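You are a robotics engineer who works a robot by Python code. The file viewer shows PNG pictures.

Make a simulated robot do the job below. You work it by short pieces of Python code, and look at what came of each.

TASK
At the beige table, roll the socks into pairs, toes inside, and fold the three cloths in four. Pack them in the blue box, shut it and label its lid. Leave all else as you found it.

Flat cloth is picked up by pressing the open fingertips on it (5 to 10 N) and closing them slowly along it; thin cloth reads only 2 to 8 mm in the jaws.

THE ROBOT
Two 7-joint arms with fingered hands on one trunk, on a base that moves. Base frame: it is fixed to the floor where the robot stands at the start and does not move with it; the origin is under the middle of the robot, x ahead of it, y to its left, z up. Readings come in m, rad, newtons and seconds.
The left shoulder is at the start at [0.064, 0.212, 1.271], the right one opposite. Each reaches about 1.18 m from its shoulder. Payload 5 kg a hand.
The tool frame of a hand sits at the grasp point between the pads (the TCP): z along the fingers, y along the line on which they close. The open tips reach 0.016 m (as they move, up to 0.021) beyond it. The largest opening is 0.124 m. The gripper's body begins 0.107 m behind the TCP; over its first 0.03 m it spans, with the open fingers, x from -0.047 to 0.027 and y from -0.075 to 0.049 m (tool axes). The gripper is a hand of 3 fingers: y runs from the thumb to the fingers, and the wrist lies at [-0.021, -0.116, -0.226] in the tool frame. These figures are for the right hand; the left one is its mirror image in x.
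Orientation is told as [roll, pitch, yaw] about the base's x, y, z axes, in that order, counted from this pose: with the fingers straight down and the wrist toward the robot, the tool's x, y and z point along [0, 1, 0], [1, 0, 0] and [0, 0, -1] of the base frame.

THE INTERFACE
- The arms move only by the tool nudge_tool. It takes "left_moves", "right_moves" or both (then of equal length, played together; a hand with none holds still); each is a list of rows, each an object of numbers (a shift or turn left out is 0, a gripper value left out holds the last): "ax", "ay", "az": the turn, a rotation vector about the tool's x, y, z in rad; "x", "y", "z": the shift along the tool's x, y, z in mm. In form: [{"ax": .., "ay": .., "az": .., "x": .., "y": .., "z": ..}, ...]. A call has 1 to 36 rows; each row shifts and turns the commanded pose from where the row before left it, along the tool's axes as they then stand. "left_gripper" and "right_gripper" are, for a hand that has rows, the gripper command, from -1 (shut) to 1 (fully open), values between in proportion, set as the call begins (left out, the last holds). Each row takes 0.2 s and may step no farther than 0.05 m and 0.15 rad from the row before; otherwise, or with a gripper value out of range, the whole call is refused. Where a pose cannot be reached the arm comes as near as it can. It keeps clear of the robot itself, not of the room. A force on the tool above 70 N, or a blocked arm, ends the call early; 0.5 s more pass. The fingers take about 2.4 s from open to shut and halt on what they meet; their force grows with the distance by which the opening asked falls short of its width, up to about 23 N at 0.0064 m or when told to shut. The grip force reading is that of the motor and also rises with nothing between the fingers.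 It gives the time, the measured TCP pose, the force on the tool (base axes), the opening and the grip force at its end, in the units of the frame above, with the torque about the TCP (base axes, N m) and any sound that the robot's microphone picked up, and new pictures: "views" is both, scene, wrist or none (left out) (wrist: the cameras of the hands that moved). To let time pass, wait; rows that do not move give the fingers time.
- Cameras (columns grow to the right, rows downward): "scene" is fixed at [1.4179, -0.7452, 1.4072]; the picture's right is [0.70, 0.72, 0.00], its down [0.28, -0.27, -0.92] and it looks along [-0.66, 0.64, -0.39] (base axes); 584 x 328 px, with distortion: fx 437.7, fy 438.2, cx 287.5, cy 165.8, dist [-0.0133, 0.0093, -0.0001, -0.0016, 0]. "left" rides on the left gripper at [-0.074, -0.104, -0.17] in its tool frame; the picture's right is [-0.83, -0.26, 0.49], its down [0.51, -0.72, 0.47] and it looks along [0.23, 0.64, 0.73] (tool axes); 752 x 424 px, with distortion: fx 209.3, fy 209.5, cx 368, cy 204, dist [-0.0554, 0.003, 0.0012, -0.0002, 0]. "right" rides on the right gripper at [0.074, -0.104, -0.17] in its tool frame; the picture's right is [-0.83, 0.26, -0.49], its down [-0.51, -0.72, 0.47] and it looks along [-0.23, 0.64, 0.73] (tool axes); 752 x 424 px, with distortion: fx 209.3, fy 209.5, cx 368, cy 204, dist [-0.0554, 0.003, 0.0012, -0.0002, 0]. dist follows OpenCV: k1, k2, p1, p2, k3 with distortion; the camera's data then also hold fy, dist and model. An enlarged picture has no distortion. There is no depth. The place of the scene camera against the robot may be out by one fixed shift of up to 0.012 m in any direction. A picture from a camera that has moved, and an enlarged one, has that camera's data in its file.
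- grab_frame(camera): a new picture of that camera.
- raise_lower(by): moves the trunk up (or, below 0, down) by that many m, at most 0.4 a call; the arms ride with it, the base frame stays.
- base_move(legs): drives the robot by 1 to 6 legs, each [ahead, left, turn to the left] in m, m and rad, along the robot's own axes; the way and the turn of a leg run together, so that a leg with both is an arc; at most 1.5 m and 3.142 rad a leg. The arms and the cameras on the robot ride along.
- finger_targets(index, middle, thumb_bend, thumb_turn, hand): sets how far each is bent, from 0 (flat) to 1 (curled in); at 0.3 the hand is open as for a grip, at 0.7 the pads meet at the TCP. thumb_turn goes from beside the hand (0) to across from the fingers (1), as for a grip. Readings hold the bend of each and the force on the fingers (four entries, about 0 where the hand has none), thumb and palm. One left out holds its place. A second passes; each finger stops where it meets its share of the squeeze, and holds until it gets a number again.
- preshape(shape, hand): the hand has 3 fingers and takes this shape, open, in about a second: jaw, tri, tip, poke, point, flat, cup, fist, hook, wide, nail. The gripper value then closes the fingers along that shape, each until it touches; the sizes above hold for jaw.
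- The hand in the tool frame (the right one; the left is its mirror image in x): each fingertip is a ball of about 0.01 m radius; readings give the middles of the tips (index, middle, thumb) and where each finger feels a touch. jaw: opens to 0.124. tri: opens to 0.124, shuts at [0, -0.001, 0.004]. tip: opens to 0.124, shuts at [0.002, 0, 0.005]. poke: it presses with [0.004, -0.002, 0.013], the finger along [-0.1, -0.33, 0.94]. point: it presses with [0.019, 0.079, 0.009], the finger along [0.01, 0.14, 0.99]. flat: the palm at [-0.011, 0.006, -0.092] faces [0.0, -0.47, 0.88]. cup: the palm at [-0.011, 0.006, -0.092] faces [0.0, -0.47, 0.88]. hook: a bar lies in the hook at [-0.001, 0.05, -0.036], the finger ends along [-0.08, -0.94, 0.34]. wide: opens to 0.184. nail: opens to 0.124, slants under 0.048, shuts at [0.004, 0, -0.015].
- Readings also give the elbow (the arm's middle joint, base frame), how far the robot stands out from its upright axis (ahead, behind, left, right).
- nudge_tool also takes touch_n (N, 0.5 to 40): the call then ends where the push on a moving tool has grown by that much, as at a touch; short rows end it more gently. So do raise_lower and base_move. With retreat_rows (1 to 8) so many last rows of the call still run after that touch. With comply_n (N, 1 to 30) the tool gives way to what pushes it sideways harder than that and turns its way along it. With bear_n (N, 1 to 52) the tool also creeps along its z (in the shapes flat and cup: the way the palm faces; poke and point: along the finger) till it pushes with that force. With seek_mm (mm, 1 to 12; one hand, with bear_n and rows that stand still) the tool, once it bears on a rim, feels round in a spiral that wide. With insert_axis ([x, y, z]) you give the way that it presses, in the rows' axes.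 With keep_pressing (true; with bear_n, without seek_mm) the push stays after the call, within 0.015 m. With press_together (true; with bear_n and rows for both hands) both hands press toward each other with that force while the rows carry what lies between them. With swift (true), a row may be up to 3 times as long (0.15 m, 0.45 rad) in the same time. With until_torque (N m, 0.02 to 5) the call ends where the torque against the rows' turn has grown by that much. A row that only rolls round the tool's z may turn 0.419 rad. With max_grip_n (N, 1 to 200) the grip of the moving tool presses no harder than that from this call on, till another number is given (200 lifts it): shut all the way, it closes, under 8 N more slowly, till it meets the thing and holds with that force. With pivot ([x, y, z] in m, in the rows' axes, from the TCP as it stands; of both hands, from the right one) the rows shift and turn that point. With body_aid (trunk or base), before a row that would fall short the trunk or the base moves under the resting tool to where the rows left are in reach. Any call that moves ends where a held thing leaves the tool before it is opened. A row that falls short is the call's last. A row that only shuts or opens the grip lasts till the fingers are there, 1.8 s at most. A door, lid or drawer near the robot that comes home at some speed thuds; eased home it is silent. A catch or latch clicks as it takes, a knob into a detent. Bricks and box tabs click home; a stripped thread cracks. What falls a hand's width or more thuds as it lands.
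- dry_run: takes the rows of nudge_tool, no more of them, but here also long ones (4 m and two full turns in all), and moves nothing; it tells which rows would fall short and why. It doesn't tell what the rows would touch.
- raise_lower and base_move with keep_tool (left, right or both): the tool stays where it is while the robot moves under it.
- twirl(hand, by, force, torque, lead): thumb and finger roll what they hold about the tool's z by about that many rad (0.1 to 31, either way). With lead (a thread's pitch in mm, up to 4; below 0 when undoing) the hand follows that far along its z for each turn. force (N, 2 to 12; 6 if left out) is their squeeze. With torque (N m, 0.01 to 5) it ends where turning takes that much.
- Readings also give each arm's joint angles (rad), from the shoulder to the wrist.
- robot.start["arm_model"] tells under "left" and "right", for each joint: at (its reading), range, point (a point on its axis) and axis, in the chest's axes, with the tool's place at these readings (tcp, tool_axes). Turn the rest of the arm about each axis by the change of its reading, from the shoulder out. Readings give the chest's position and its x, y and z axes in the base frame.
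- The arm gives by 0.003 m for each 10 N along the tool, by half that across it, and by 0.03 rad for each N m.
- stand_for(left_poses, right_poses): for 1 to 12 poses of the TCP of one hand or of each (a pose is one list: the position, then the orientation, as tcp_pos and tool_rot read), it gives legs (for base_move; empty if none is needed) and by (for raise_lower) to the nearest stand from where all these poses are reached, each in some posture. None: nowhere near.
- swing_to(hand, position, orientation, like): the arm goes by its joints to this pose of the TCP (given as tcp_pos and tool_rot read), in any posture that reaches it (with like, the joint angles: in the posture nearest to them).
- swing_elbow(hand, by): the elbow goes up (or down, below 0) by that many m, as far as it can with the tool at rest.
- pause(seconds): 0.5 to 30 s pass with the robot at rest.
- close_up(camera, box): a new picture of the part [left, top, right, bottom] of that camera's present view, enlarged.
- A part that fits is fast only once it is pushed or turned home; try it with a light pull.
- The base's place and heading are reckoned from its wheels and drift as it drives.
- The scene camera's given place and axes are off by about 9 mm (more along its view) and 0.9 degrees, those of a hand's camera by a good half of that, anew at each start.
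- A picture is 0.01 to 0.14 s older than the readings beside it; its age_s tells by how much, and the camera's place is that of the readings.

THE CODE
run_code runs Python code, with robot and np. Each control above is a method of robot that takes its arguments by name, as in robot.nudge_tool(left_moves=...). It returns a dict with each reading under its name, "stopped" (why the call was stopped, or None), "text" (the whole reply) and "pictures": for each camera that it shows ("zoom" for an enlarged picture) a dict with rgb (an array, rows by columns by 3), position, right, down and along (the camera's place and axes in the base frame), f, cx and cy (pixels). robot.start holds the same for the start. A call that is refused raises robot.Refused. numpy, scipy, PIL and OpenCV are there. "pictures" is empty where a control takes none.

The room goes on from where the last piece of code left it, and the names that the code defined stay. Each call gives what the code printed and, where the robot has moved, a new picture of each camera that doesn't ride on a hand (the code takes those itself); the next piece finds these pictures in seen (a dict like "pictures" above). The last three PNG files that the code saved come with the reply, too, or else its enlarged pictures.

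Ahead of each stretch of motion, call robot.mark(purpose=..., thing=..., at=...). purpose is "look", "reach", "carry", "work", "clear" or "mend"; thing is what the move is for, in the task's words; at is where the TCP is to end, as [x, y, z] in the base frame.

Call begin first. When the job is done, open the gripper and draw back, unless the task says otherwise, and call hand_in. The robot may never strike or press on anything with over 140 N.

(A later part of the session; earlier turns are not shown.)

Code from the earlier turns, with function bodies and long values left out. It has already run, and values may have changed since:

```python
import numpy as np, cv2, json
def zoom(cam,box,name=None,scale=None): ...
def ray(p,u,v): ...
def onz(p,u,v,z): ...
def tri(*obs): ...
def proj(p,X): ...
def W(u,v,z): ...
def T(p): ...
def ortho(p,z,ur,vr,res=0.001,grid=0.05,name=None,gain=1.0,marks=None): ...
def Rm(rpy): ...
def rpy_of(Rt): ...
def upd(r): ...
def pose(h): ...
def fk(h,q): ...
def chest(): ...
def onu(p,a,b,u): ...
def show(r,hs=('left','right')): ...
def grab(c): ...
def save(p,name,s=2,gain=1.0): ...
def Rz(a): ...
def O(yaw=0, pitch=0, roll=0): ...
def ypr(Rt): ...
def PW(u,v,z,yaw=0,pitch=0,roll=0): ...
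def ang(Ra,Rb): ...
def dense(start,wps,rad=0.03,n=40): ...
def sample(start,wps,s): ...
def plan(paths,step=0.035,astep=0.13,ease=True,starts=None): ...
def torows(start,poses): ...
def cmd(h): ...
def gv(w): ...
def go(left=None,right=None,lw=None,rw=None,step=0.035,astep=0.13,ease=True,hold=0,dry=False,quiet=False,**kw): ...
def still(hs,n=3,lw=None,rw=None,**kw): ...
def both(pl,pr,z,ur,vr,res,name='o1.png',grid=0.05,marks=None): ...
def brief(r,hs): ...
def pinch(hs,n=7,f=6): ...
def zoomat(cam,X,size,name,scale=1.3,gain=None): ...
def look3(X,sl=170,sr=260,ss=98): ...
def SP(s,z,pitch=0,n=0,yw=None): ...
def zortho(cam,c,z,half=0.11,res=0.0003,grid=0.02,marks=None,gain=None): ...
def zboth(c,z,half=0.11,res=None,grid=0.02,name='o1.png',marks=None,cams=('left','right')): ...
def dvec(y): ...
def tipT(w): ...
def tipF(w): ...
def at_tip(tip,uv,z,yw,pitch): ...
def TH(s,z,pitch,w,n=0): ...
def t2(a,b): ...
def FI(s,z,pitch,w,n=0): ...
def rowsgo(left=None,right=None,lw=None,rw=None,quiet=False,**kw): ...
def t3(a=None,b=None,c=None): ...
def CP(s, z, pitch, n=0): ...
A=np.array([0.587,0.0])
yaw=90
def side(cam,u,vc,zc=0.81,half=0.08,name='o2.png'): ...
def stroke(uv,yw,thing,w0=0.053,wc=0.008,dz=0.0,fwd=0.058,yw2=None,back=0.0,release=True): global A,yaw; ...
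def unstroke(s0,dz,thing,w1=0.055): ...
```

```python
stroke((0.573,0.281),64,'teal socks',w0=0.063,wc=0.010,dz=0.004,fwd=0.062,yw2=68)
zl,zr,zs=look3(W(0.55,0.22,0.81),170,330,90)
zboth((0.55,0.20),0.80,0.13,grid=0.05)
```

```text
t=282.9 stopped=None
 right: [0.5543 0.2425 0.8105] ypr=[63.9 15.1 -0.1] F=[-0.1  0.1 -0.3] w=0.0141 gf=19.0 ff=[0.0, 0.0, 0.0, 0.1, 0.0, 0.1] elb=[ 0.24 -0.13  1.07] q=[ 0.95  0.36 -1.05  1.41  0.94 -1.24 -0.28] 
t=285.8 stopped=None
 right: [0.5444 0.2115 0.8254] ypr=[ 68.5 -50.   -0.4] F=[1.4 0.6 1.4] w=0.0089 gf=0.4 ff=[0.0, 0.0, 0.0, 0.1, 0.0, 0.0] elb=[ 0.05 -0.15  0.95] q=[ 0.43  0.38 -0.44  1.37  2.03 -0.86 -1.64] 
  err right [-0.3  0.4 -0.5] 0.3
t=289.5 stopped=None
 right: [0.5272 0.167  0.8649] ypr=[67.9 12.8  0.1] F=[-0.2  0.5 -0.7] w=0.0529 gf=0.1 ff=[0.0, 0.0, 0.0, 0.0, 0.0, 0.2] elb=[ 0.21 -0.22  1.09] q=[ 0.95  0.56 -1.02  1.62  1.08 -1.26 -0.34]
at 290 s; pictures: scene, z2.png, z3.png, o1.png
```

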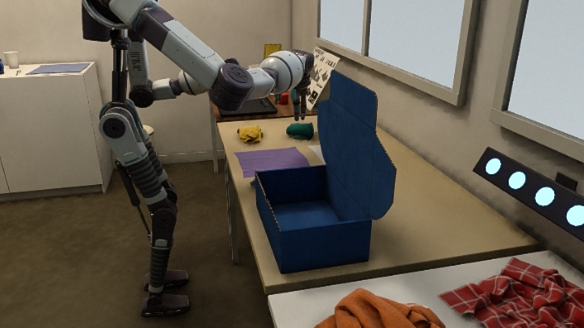

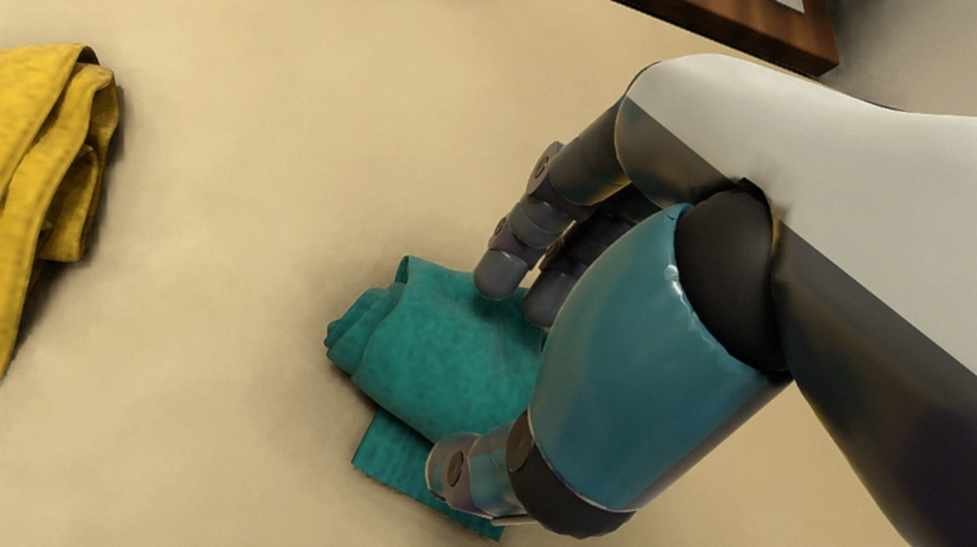

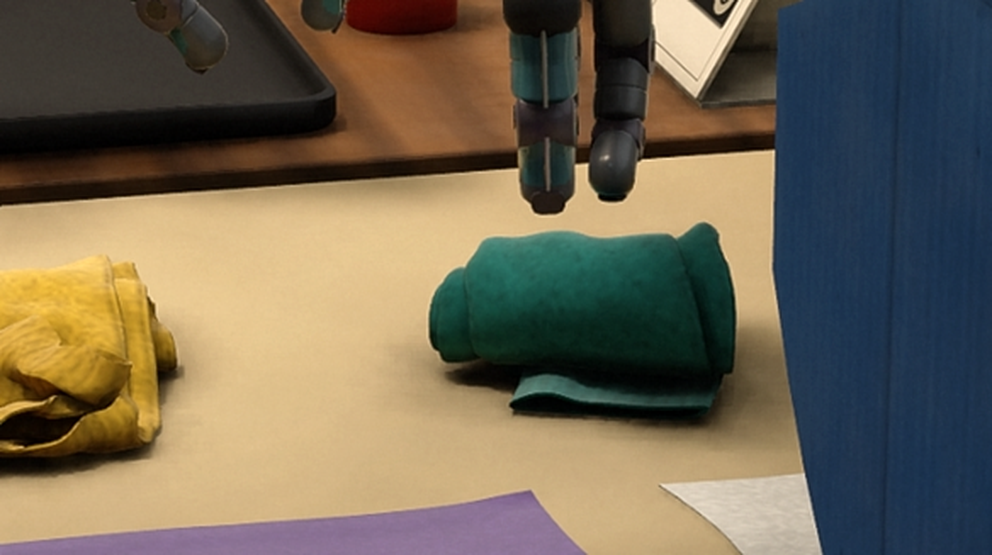

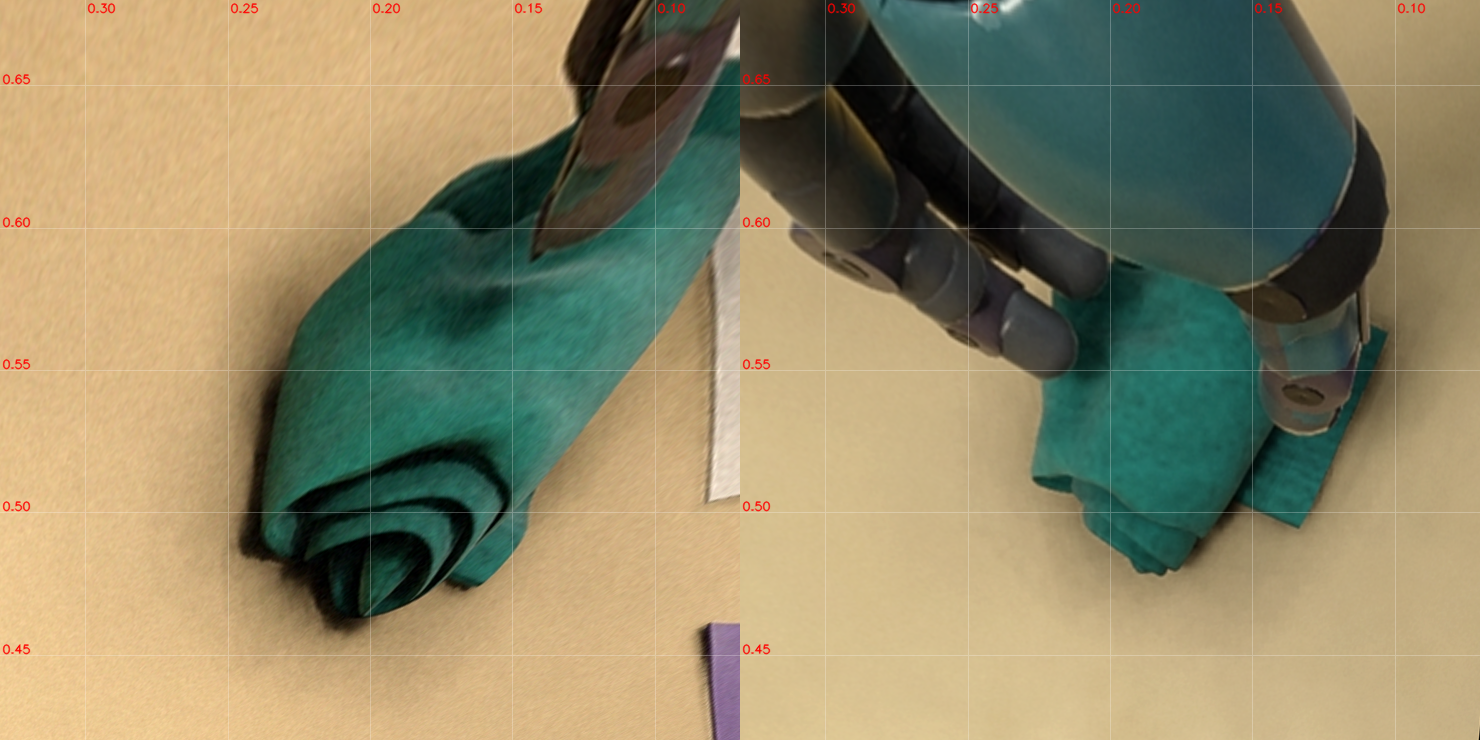

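```python
zl,zr,zs=look3(W(0.335,0.21,0.80),260,330,100)
```

```text
at 290 s; pictures: z1.png, z2.png, z3.png
```

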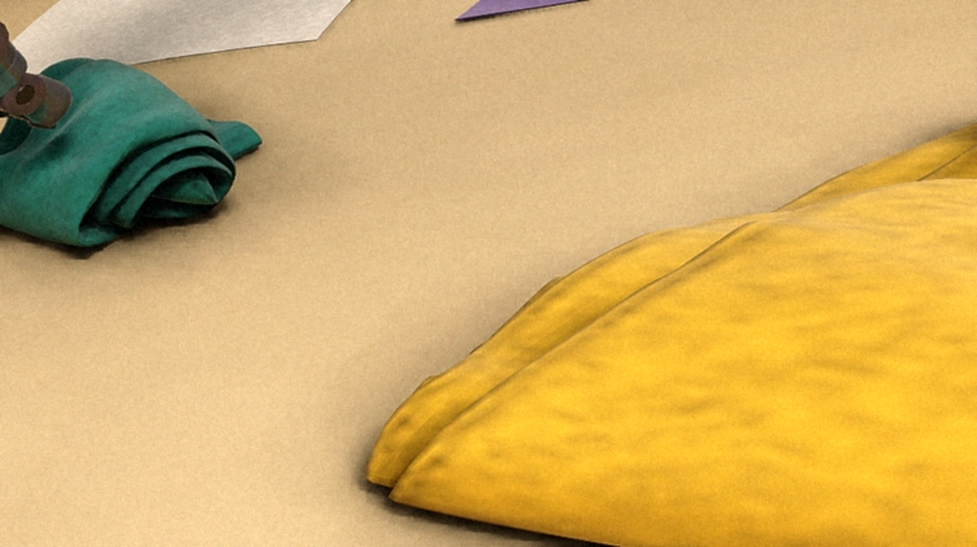

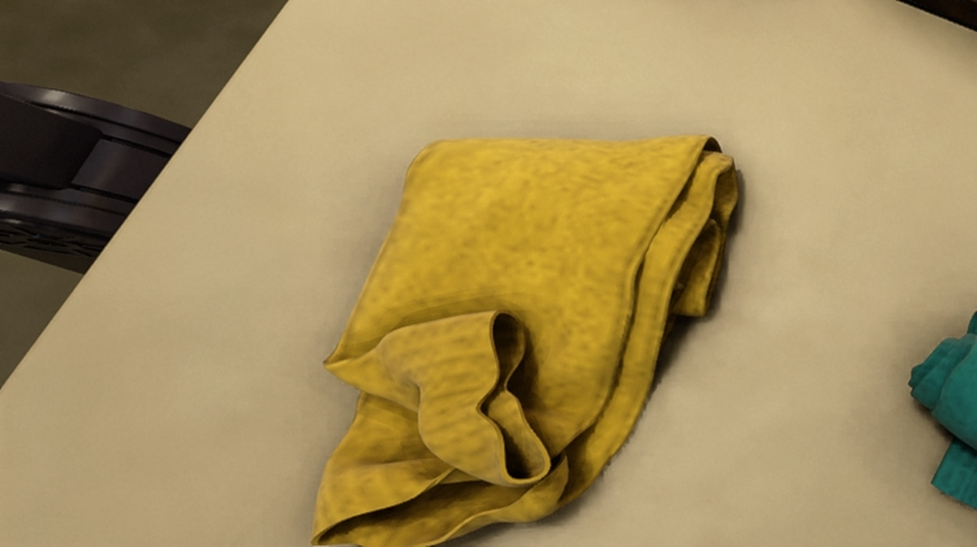

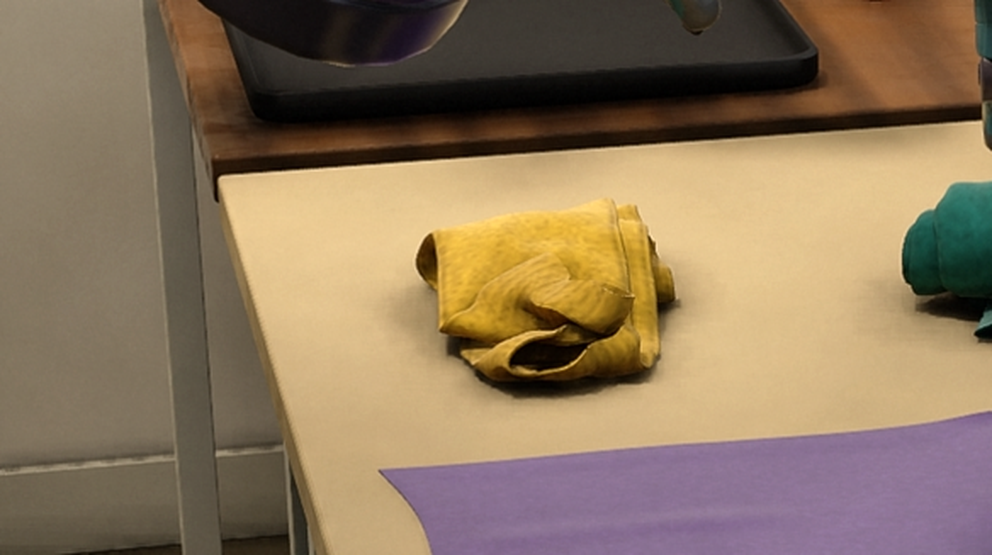

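```python
robot.mark(purpose='reach',thing='yellow socks: the rolled core',at=list(W(0.335,0.27,0.875)))
L=[PW(0.40,0.38,0.90,-55,0),PW(0.335,0.27,0.875,-88,15)]
R=[PW(0.50,0.08,0.90,64,0),PW(0.43,-0.03,0.89,55,-18)]
go(left=L,right=R,dry=True)
go(left=L,right=R,lw=0.085)
zl,zr,zs=look3(W(0.335,0.23,0.80),400,260,100)
zboth((0.335,0.22),0.80,0.13,grid=0.02)
```

```text
12 rows: every row is in reach
left fingertips at the last pose, as now bent (base frame): [[-0.043, 0.407, 0.862], [-0.032, 0.428, 0.862], [-0.086, 0.44, 0.878]]
right fingertips at the last pose, as now bent (base frame): [[0.221, 0.385, 0.898], [0.243, 0.395, 0.898], [0.259, 0.324, 0.876]]
t=293.0 stopped=None
 left: [0.3359 0.2698 0.8738] ypr=[-87.6  15.1   0.1] F=[-0.1 -0.4 -0.5] w=0.0821 gf=0.1 ff=[0.0, 0.0, 0.1, 0.1, 0.0, 0.0] elb=[0.07 0.63 0.97] q=[ 0.5   0.46 -0.67  2.06  0.86 -1.67 -0.61]
 right: [ 0.4301 -0.0297  0.8912] ypr=[ 55.1 -17.7  -0.2] F=[0.5 0.3 0. ] w=0.0529 gf=0.1 ff=[0.1, 0.0, 0.0, 0.1, 0.0, 0.1] elb=[-0.02 -0.42  1.17] q=[ 0.39  1.14 -0.66  1.95  1.58 -0.53 -0.68] 
  err left [ 0.9 -0.2 -1.2] 0.4
  err right [0.1 0.3 1.2] 0.3
at 293 s; pictures: scene, z2.png, z3.png, o1.png
```

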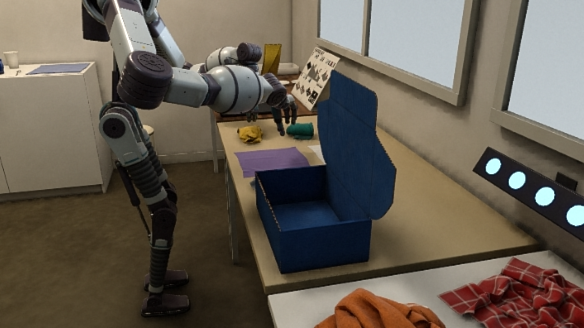

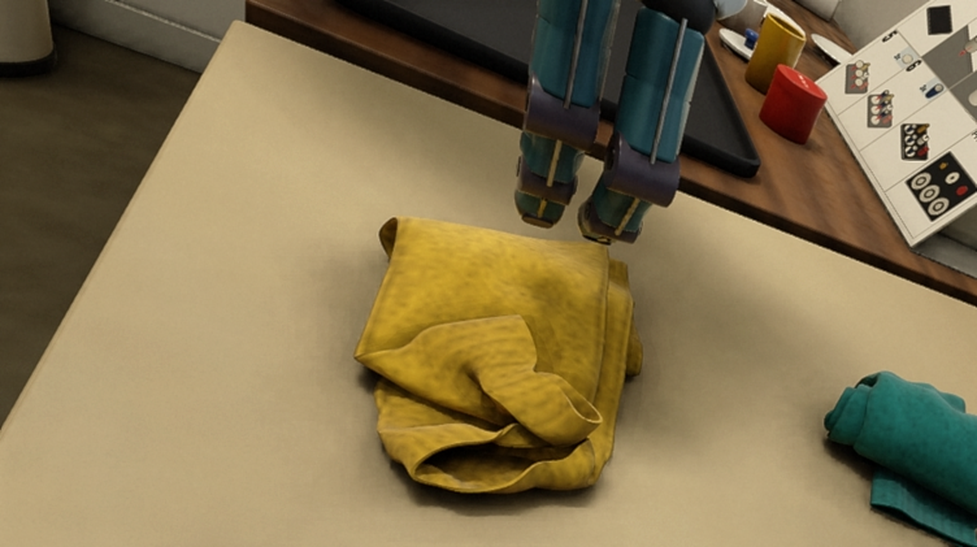

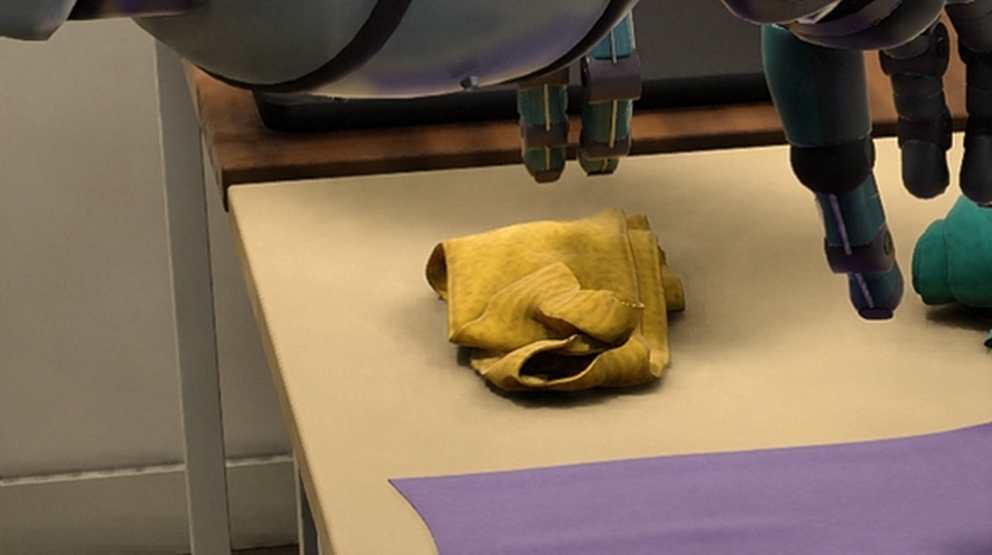

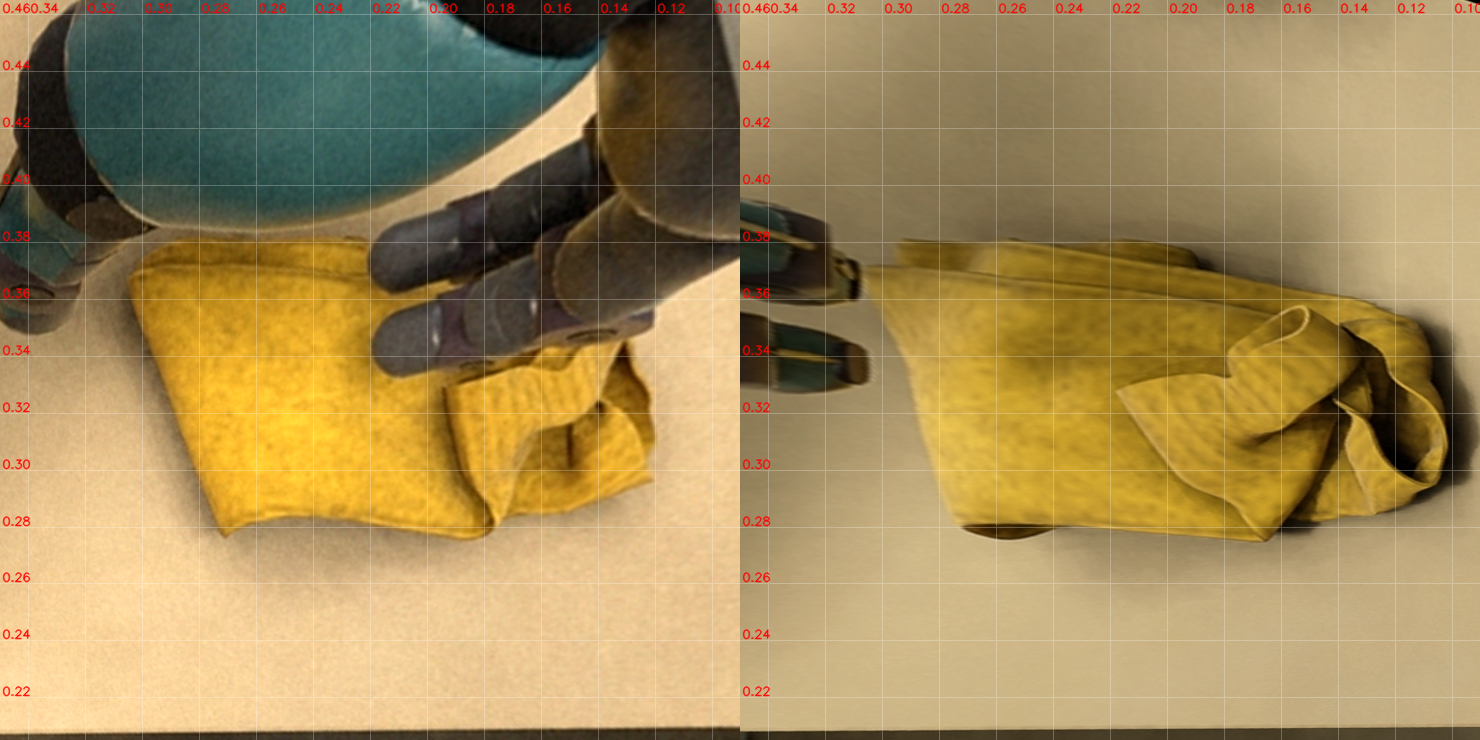

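```python
print(T(onz(zr,638/1.3,375/1.3,0.783)),T(onz(zs,684/1.7,309/1.7,0.783)),t3(None,(638,375),(684,309)))
print(t3(None,(521,317),(567,263)),t3(None,(357,357),(452,343)))
save(zl,'z1.png',1.3,1.3)
```

```text
[0.3823 0.2093 0.783 ] [0.4138 0.2233 0.783 ] (array([0.3982, 0.2148, 0.7822]), [0.0145, 0.0145])
(array([0.3372, 0.1662, 0.8291]), [0.0154, 0.0154]) (array([0.2876, 0.1467, 0.8068]), [0.0122, 0.0122])
at 293 s; pictures: z1.png
```

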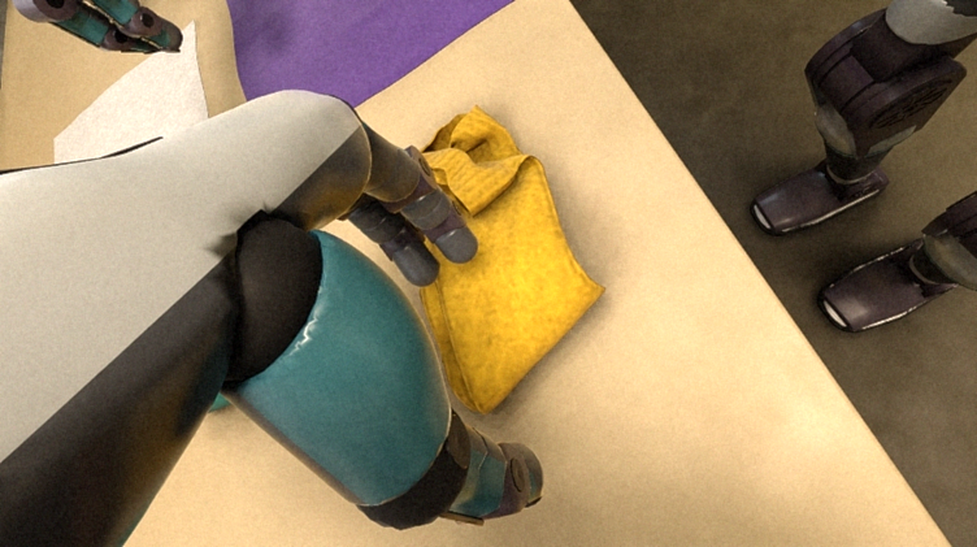

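```python
DZ=0.0065
A=np.array([0.333,0.250]); yaw=-80
robot.mark(purpose='reach',thing='yellow socks: the rolled core',at=list(CP(0,0.808,8)[0]))
go(left=[CP(-0.012,0.84,8),CP(-0.004,0.82,8),CP(0.0,0.808,8)],step=[0.02,0.012,0.01])
zl,zr,zs=look3(W(0.335,0.23,0.80),400,260,100)
```

```text
t=294.7 stopped=None
 left: [0.3337 0.2495 0.8144] ypr=[-80.1   7.8   0.3] F=[-0.6  0.6  3.6] w=0.0821 gf=0.1 ff=[0.1, 0.0, 0.1, 0.0, 0.0, 0.1] elb=[0.02 0.62 0.95] q=[ 0.36  0.44 -0.63  2.    0.81 -1.46 -0.61] 
  err left [0.6 0.1 1.9] 0.4
at 295 s; pictures: scene, z1.png, z2.png, z3.png
```

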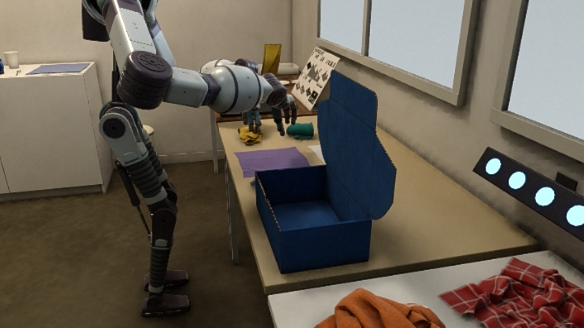

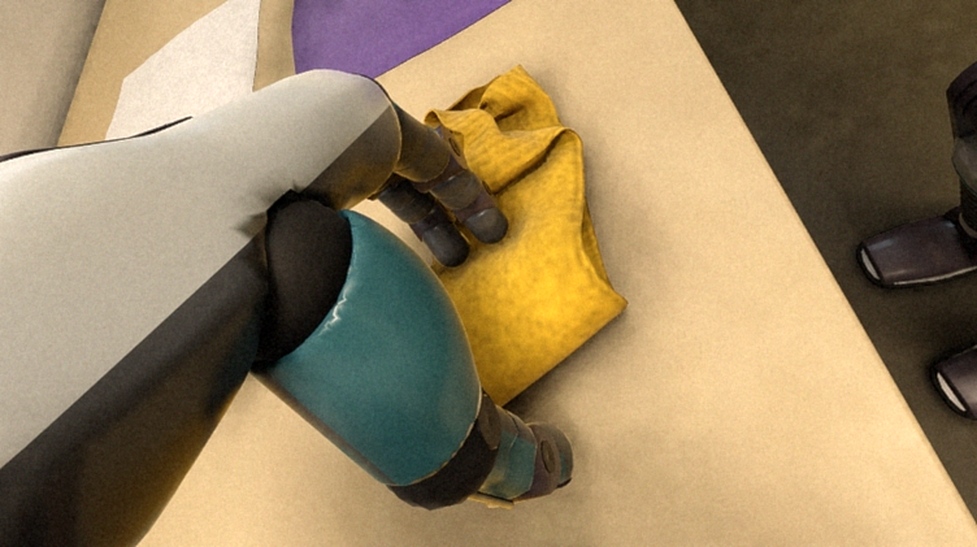

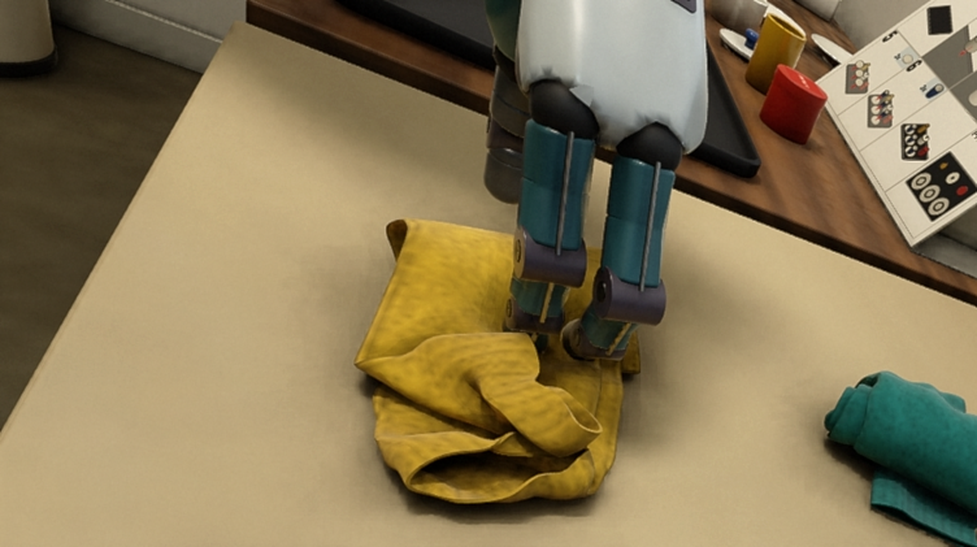

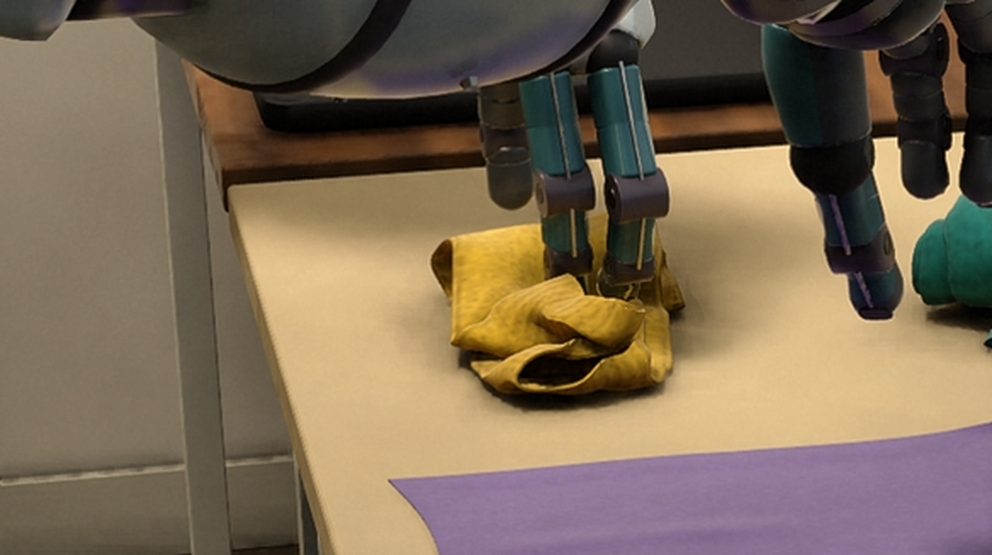

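```python
robot.mark(purpose='work',thing='yellow socks: squeeze the core and lift',at=list(CP(0,0.85,8)[0]))
rowsgo(left=[CP(0,0.804,3),CP(0,0.802,0),CP(0,0.802,0),CP(0,0.803,0),CP(0,0.804,3),CP(0,0.806,6),CP(0,0.808,8)],lw=0.022)
go(left=[CP(0,0.85,8)],step=0.02)
zl,zr,zs=look3(W(0.335,0.23,0.82),400,260,100)
```

```text
t=296.7 stopped=None
 left: [0.333  0.2493 0.8107] ypr=[-80.    8.3  -0.3] F=[-0.2 -0.7  0.5] w=0.0211 gf=9.8 ff=[0.0, 0.0, 0.0, 0.0, 0.0, 0.0] elb=[0.02 0.62 0.95] q=[ 0.37  0.45 -0.64  2.    0.81 -1.46 -0.6 ] 
t=298.1 stopped=None
 left: [0.3327 0.2496 0.8542] ypr=[-80.    8.2  -0.1] F=[ 0.3 -0.4 -1. ] w=0.0159 gf=1.0 ff=[0.1, 0.0, 0.0, 0.0, 0.0, 0.0] elb=[0.03 0.62 0.95] q=[ 0.4   0.44 -0.61  2.06  0.83 -1.54 -0.56] 
  err left [-0.4  0.2 -0.3] 0.2
at 299 s; pictures: scene, z1.png, z2.png, z3.png
```

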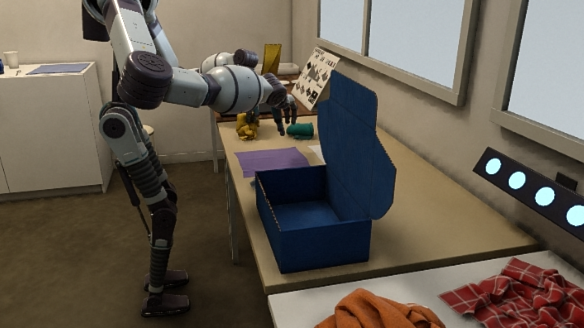

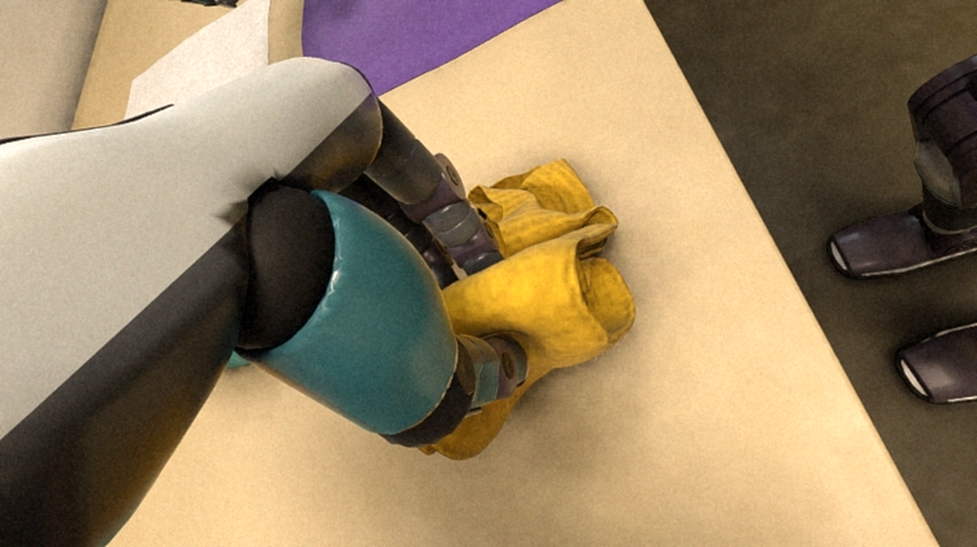

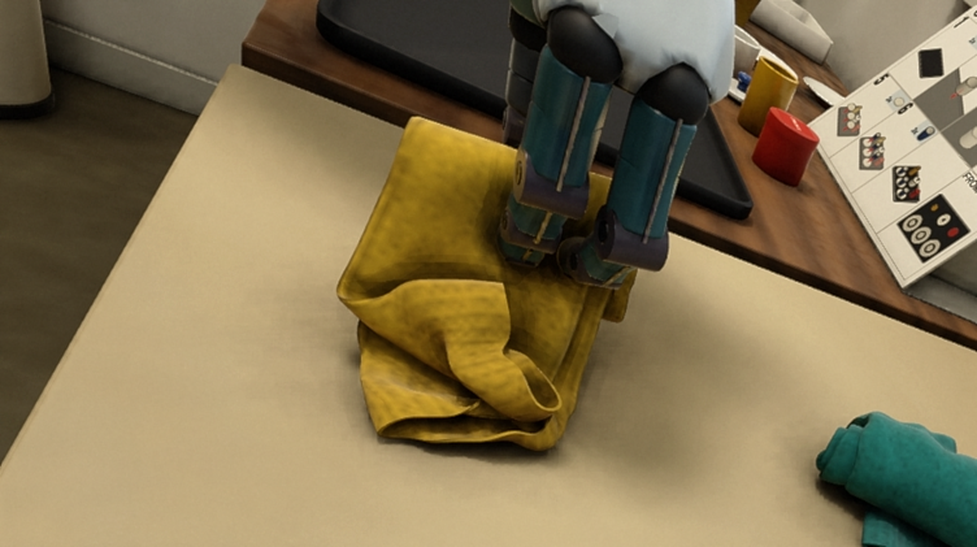

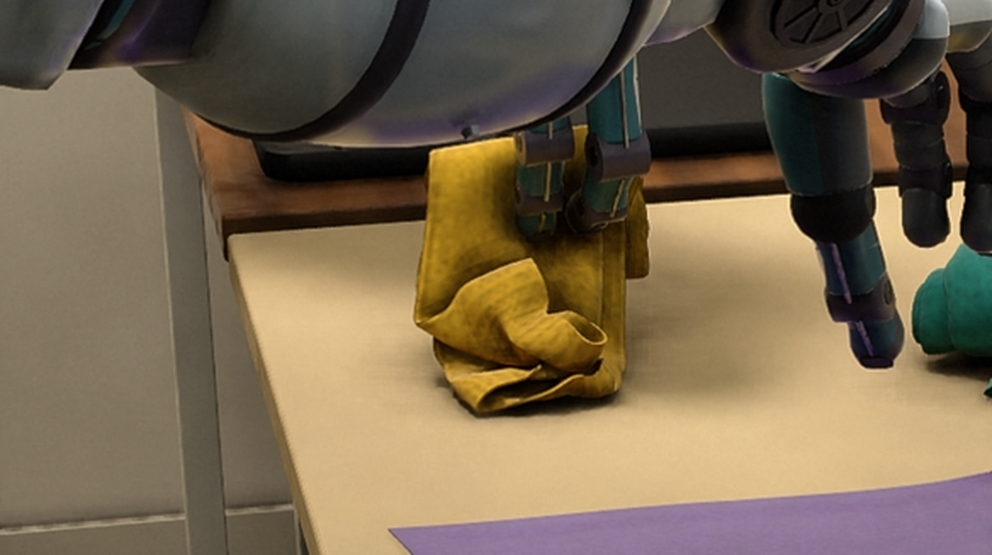

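```python
robot.mark(purpose='carry',thing='yellow socks: wrap the legs under the core',at=list(CP(-0.03,0.93,10)[0]))
go(left=[CP(-0.01,0.89,10),CP(-0.03,0.93,10)],lw=0.012,step=0.025)
zl,zr,zs=look3(W(0.33,0.27,0.87),400,280,120)
```

```text
t=300.0 stopped=None
 left: [0.3275 0.2793 0.9343] ypr=[-80.    9.5   0.1] F=[-0.1 -0.5 -1.1] w=0.0129 gf=4.9 ff=[0.0, 0.0, 0.0, 0.0, 0.0, 0.0] elb=[0.06 0.64 0.97] q=[ 0.47  0.48 -0.55  2.18  0.92 -1.69 -0.47] 
  err left [-0.4  0.5 -0.1] 0.5
at 302 s; pictures: scene, z1.png, z2.png, z3.png
```

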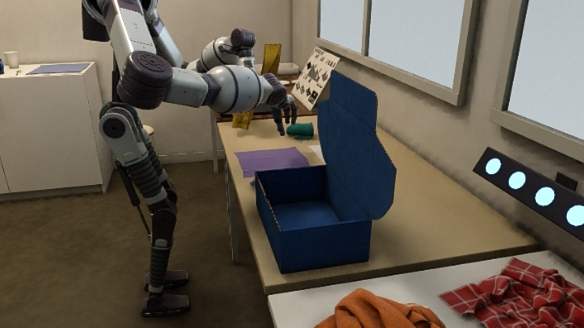

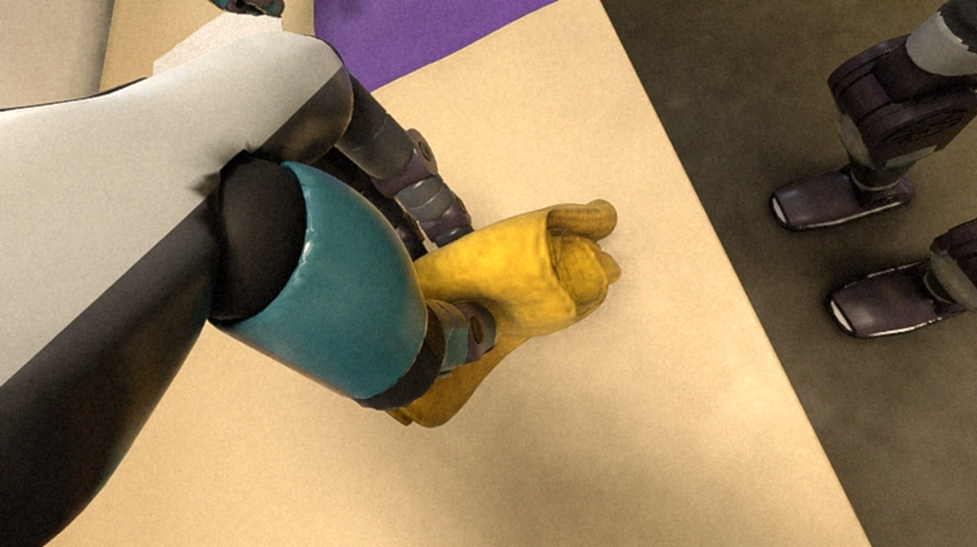

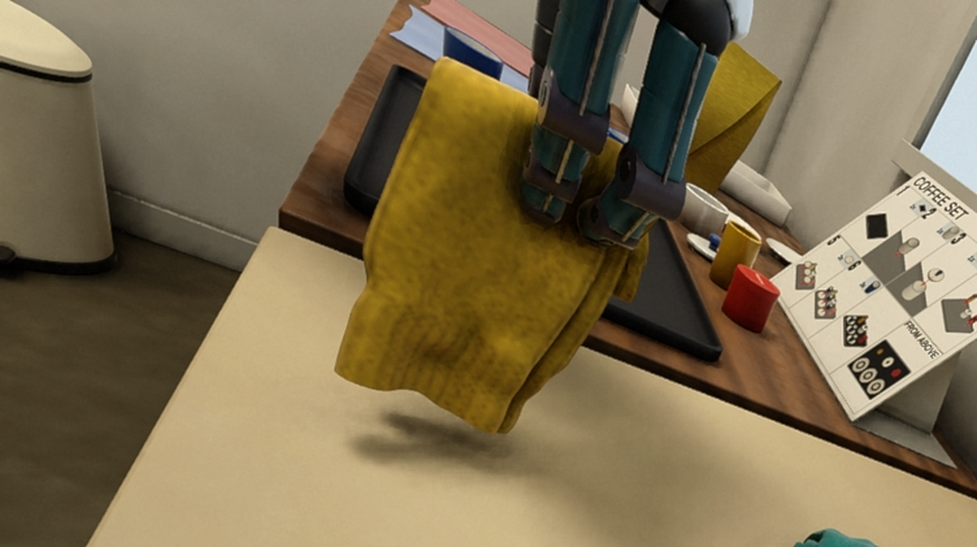

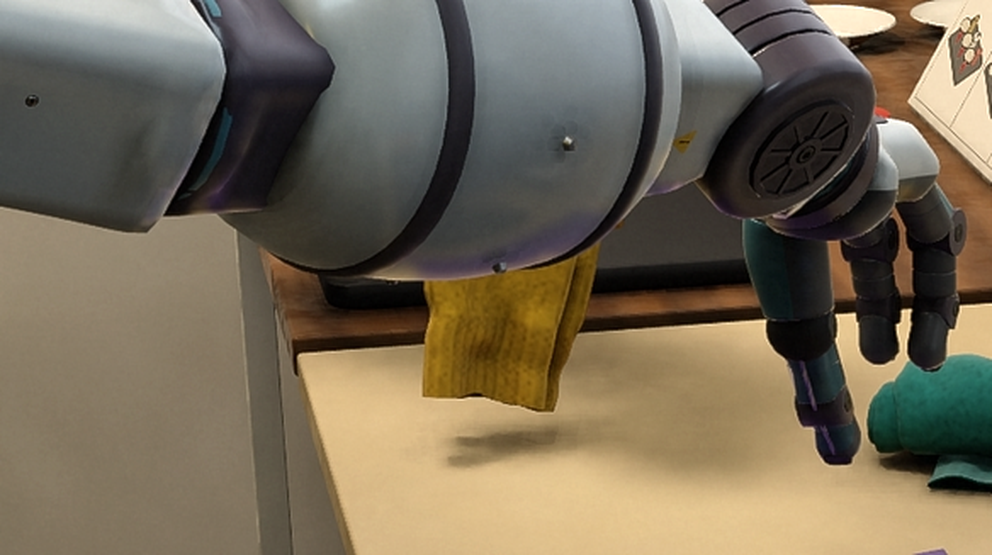

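```python
robot.mark(purpose='work',thing='yellow socks: lay the cuffs under the roll',at=list(CP(0.09,0.832,10)[0]))
go(left=[CP(-0.015,0.90,12),CP(0.025,0.872,14),CP(0.065,0.848,14),CP(0.09,0.832,10)],step=0.02)
zl,zr,zs=look3(W(0.345,0.17,0.81),400,280,120)
```

```text
t=304.3 stopped=None
 left: [0.3499 0.1608 0.8366] ypr=[-79.7  10.3   0.2] F=[-0.1 -0.5 -0.6] w=0.0111 gf=0.1 ff=[0.0, 0.0, 0.1, 0.0, 0.1, 0.0] elb=[0.07 0.55 0.94] q=[ 0.48  0.29 -0.74  1.93  0.7  -1.54 -0.49] 
  err left [1.1 0.2 0.2] 0.5
at 304 s; pictures: scene, z1.png, z2.png, z3.png
```

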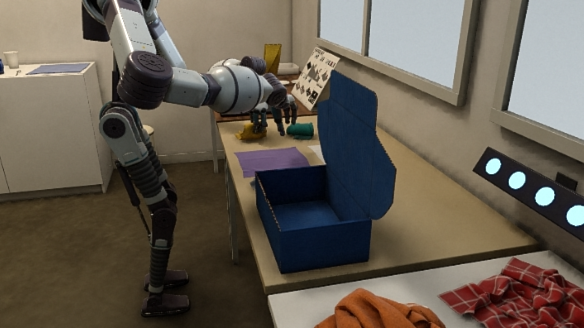

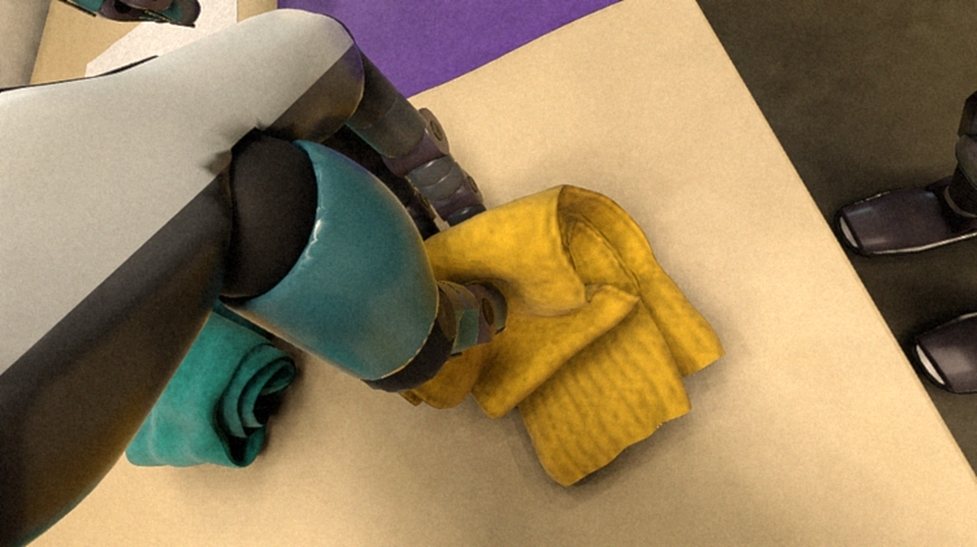

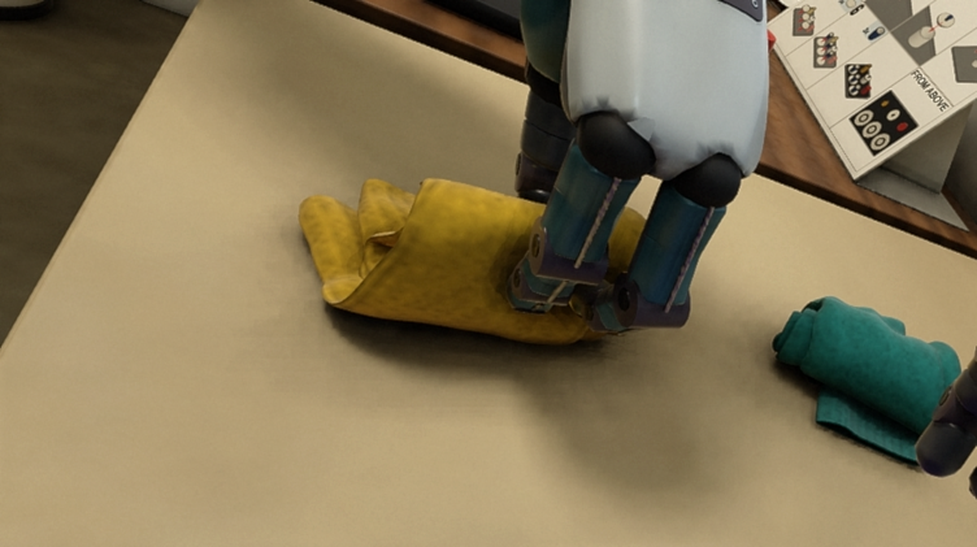

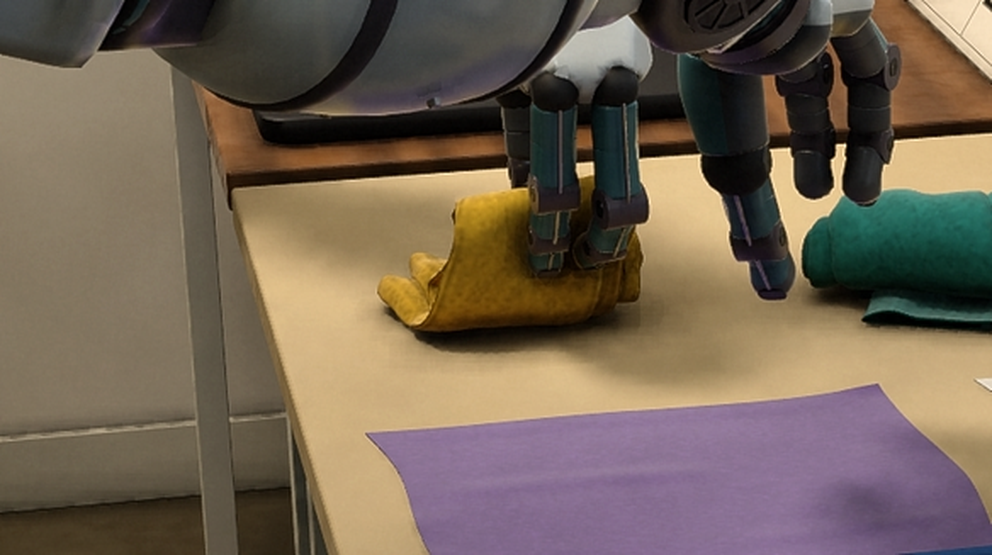

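```python
A=np.array([0.350,0.161]); yaw=-72
robot.mark(purpose='work',thing='yellow socks: roll onto the cuffs',at=list(CP(-0.04,0.826,-50)[0]))
L=[CP(0.004,0.842,-12),CP(0.006,0.846,-35),CP(-0.01,0.838,-50),CP(-0.04,0.826,-50)]
go(left=L,dry=True)
go(left=L,step=0.016)
zl,zr,zs=look3(W(0.335,0.19,0.81),400,280,120)
```

```text
11 rows: every row is in reach
left fingertips at the last pose, as now bent (base frame): [[0.007, 0.381, 0.834], [0.012, 0.405, 0.836], [-0.015, 0.394, 0.809]]
t=307.2 stopped=None
 left: [0.3355 0.2025 0.8288] ypr=[-72.3 -50.   -0. ] F=[ 1.1 -0.5 -0.9] w=0.0115 gf=0.4 ff=[0.0, 0.0, 0.1, 0.1, 0.1, 0.1] elb=[-0.14  0.59  0.92] q=[ 0.01  0.35 -0.3   1.82  1.8  -0.91 -1.53] 
  err left [-1.   0.2 -0.1] 0.3
at 307 s; pictures: scene, z1.png, z2.png, z3.png
```

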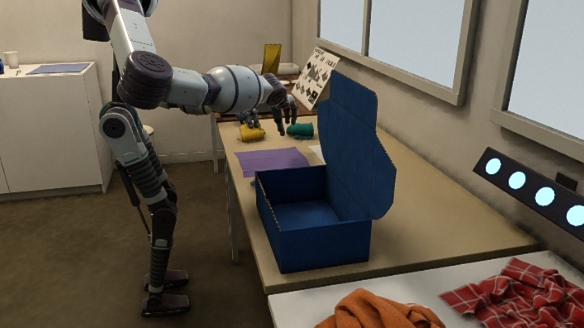

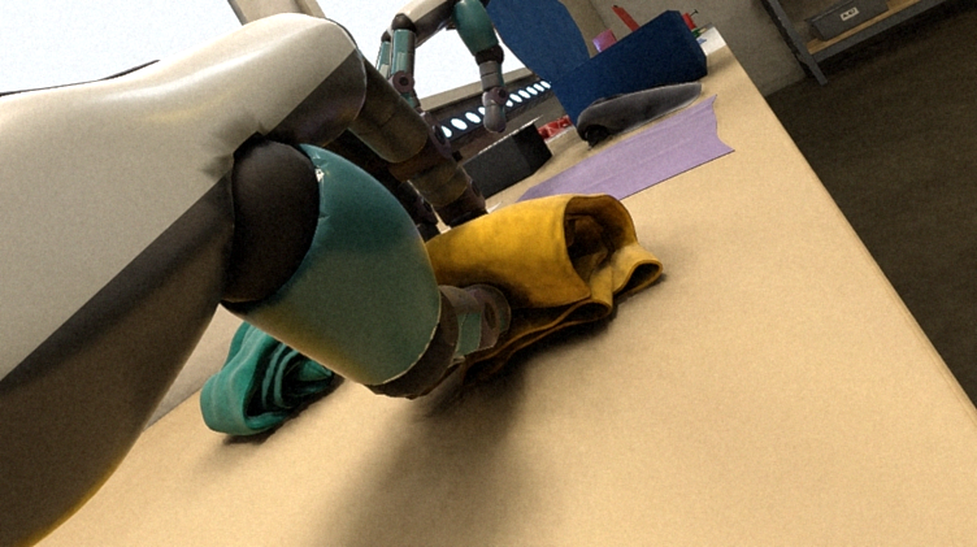

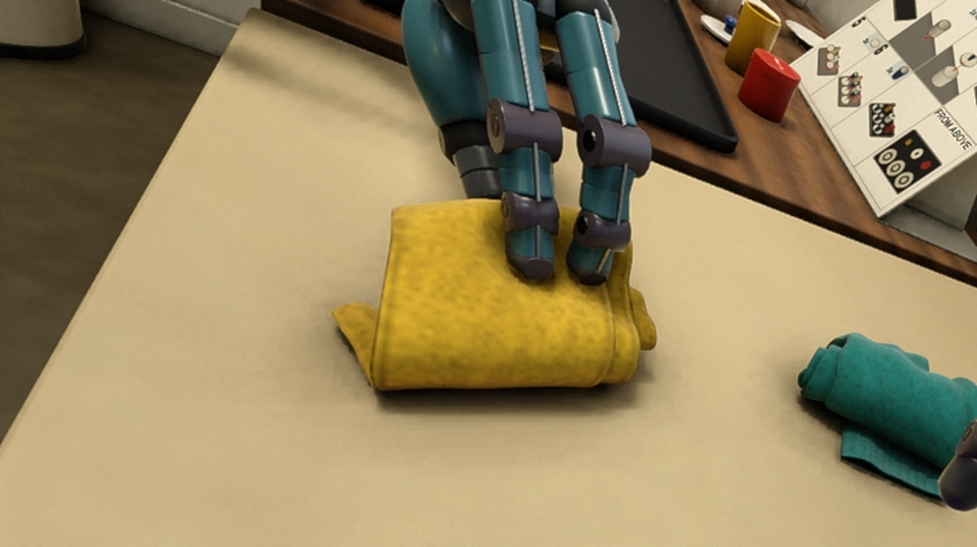

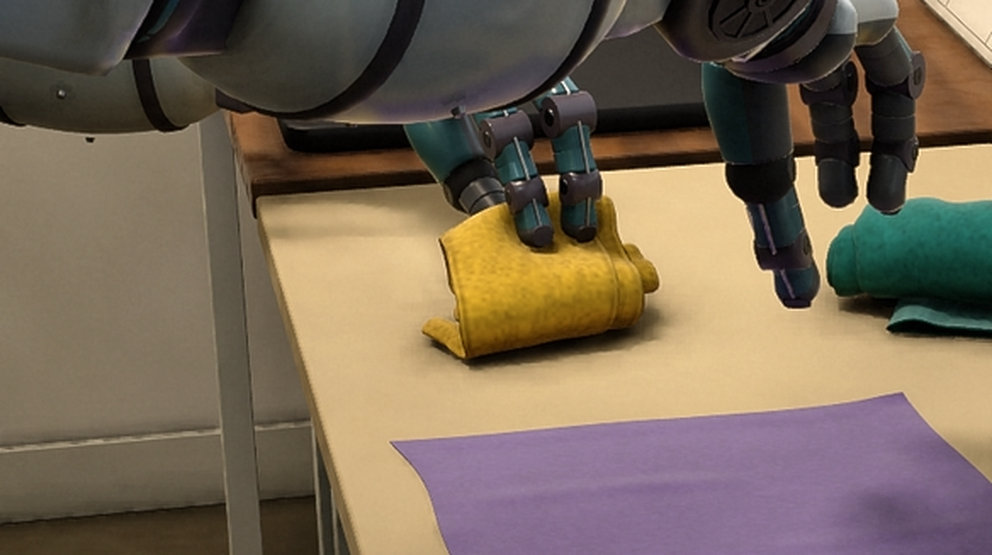

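```python
robot.mark(purpose='clear',thing='yellow socks',at=list(FI(-0.05,0.875,10,0.055)[0]))
rowsgo(left=[FI(-0.033,0.836,-42,0.017),FI(-0.037,0.834,-34,0.024),FI(-0.041,0.832,-26,0.028),FI(-0.045,0.830,-18,0.028)],lw=0.028,quiet=True)
rowsgo(left=[FI(-0.047,0.829,-10,0.036),FI(-0.047,0.830,-3,0.046),FI(-0.047,0.842,3,0.054),FI(-0.05,0.86,6,0.055),FI(-0.055,0.875,6,0.055)],lw=0.055)
zl,zr,zs=look3(W(0.335,0.19,0.81),400,280,120)
```

```text
t=310.3 stopped=None
 left: [0.3207 0.2492 0.8836] ypr=[-71.8   6.1  -0.1] F=[ 0.2 -0.3 -0.7] w=0.0518 gf=0.0 ff=[0.1, 0.0, 0.0, 0.0, 0.1, 0.0] elb=[0.03 0.64 0.96] q=[ 0.4   0.49 -0.62  2.16  0.8  -1.5  -0.36]
at 310 s; pictures: scene, z1.png, z2.png, z3.png
```

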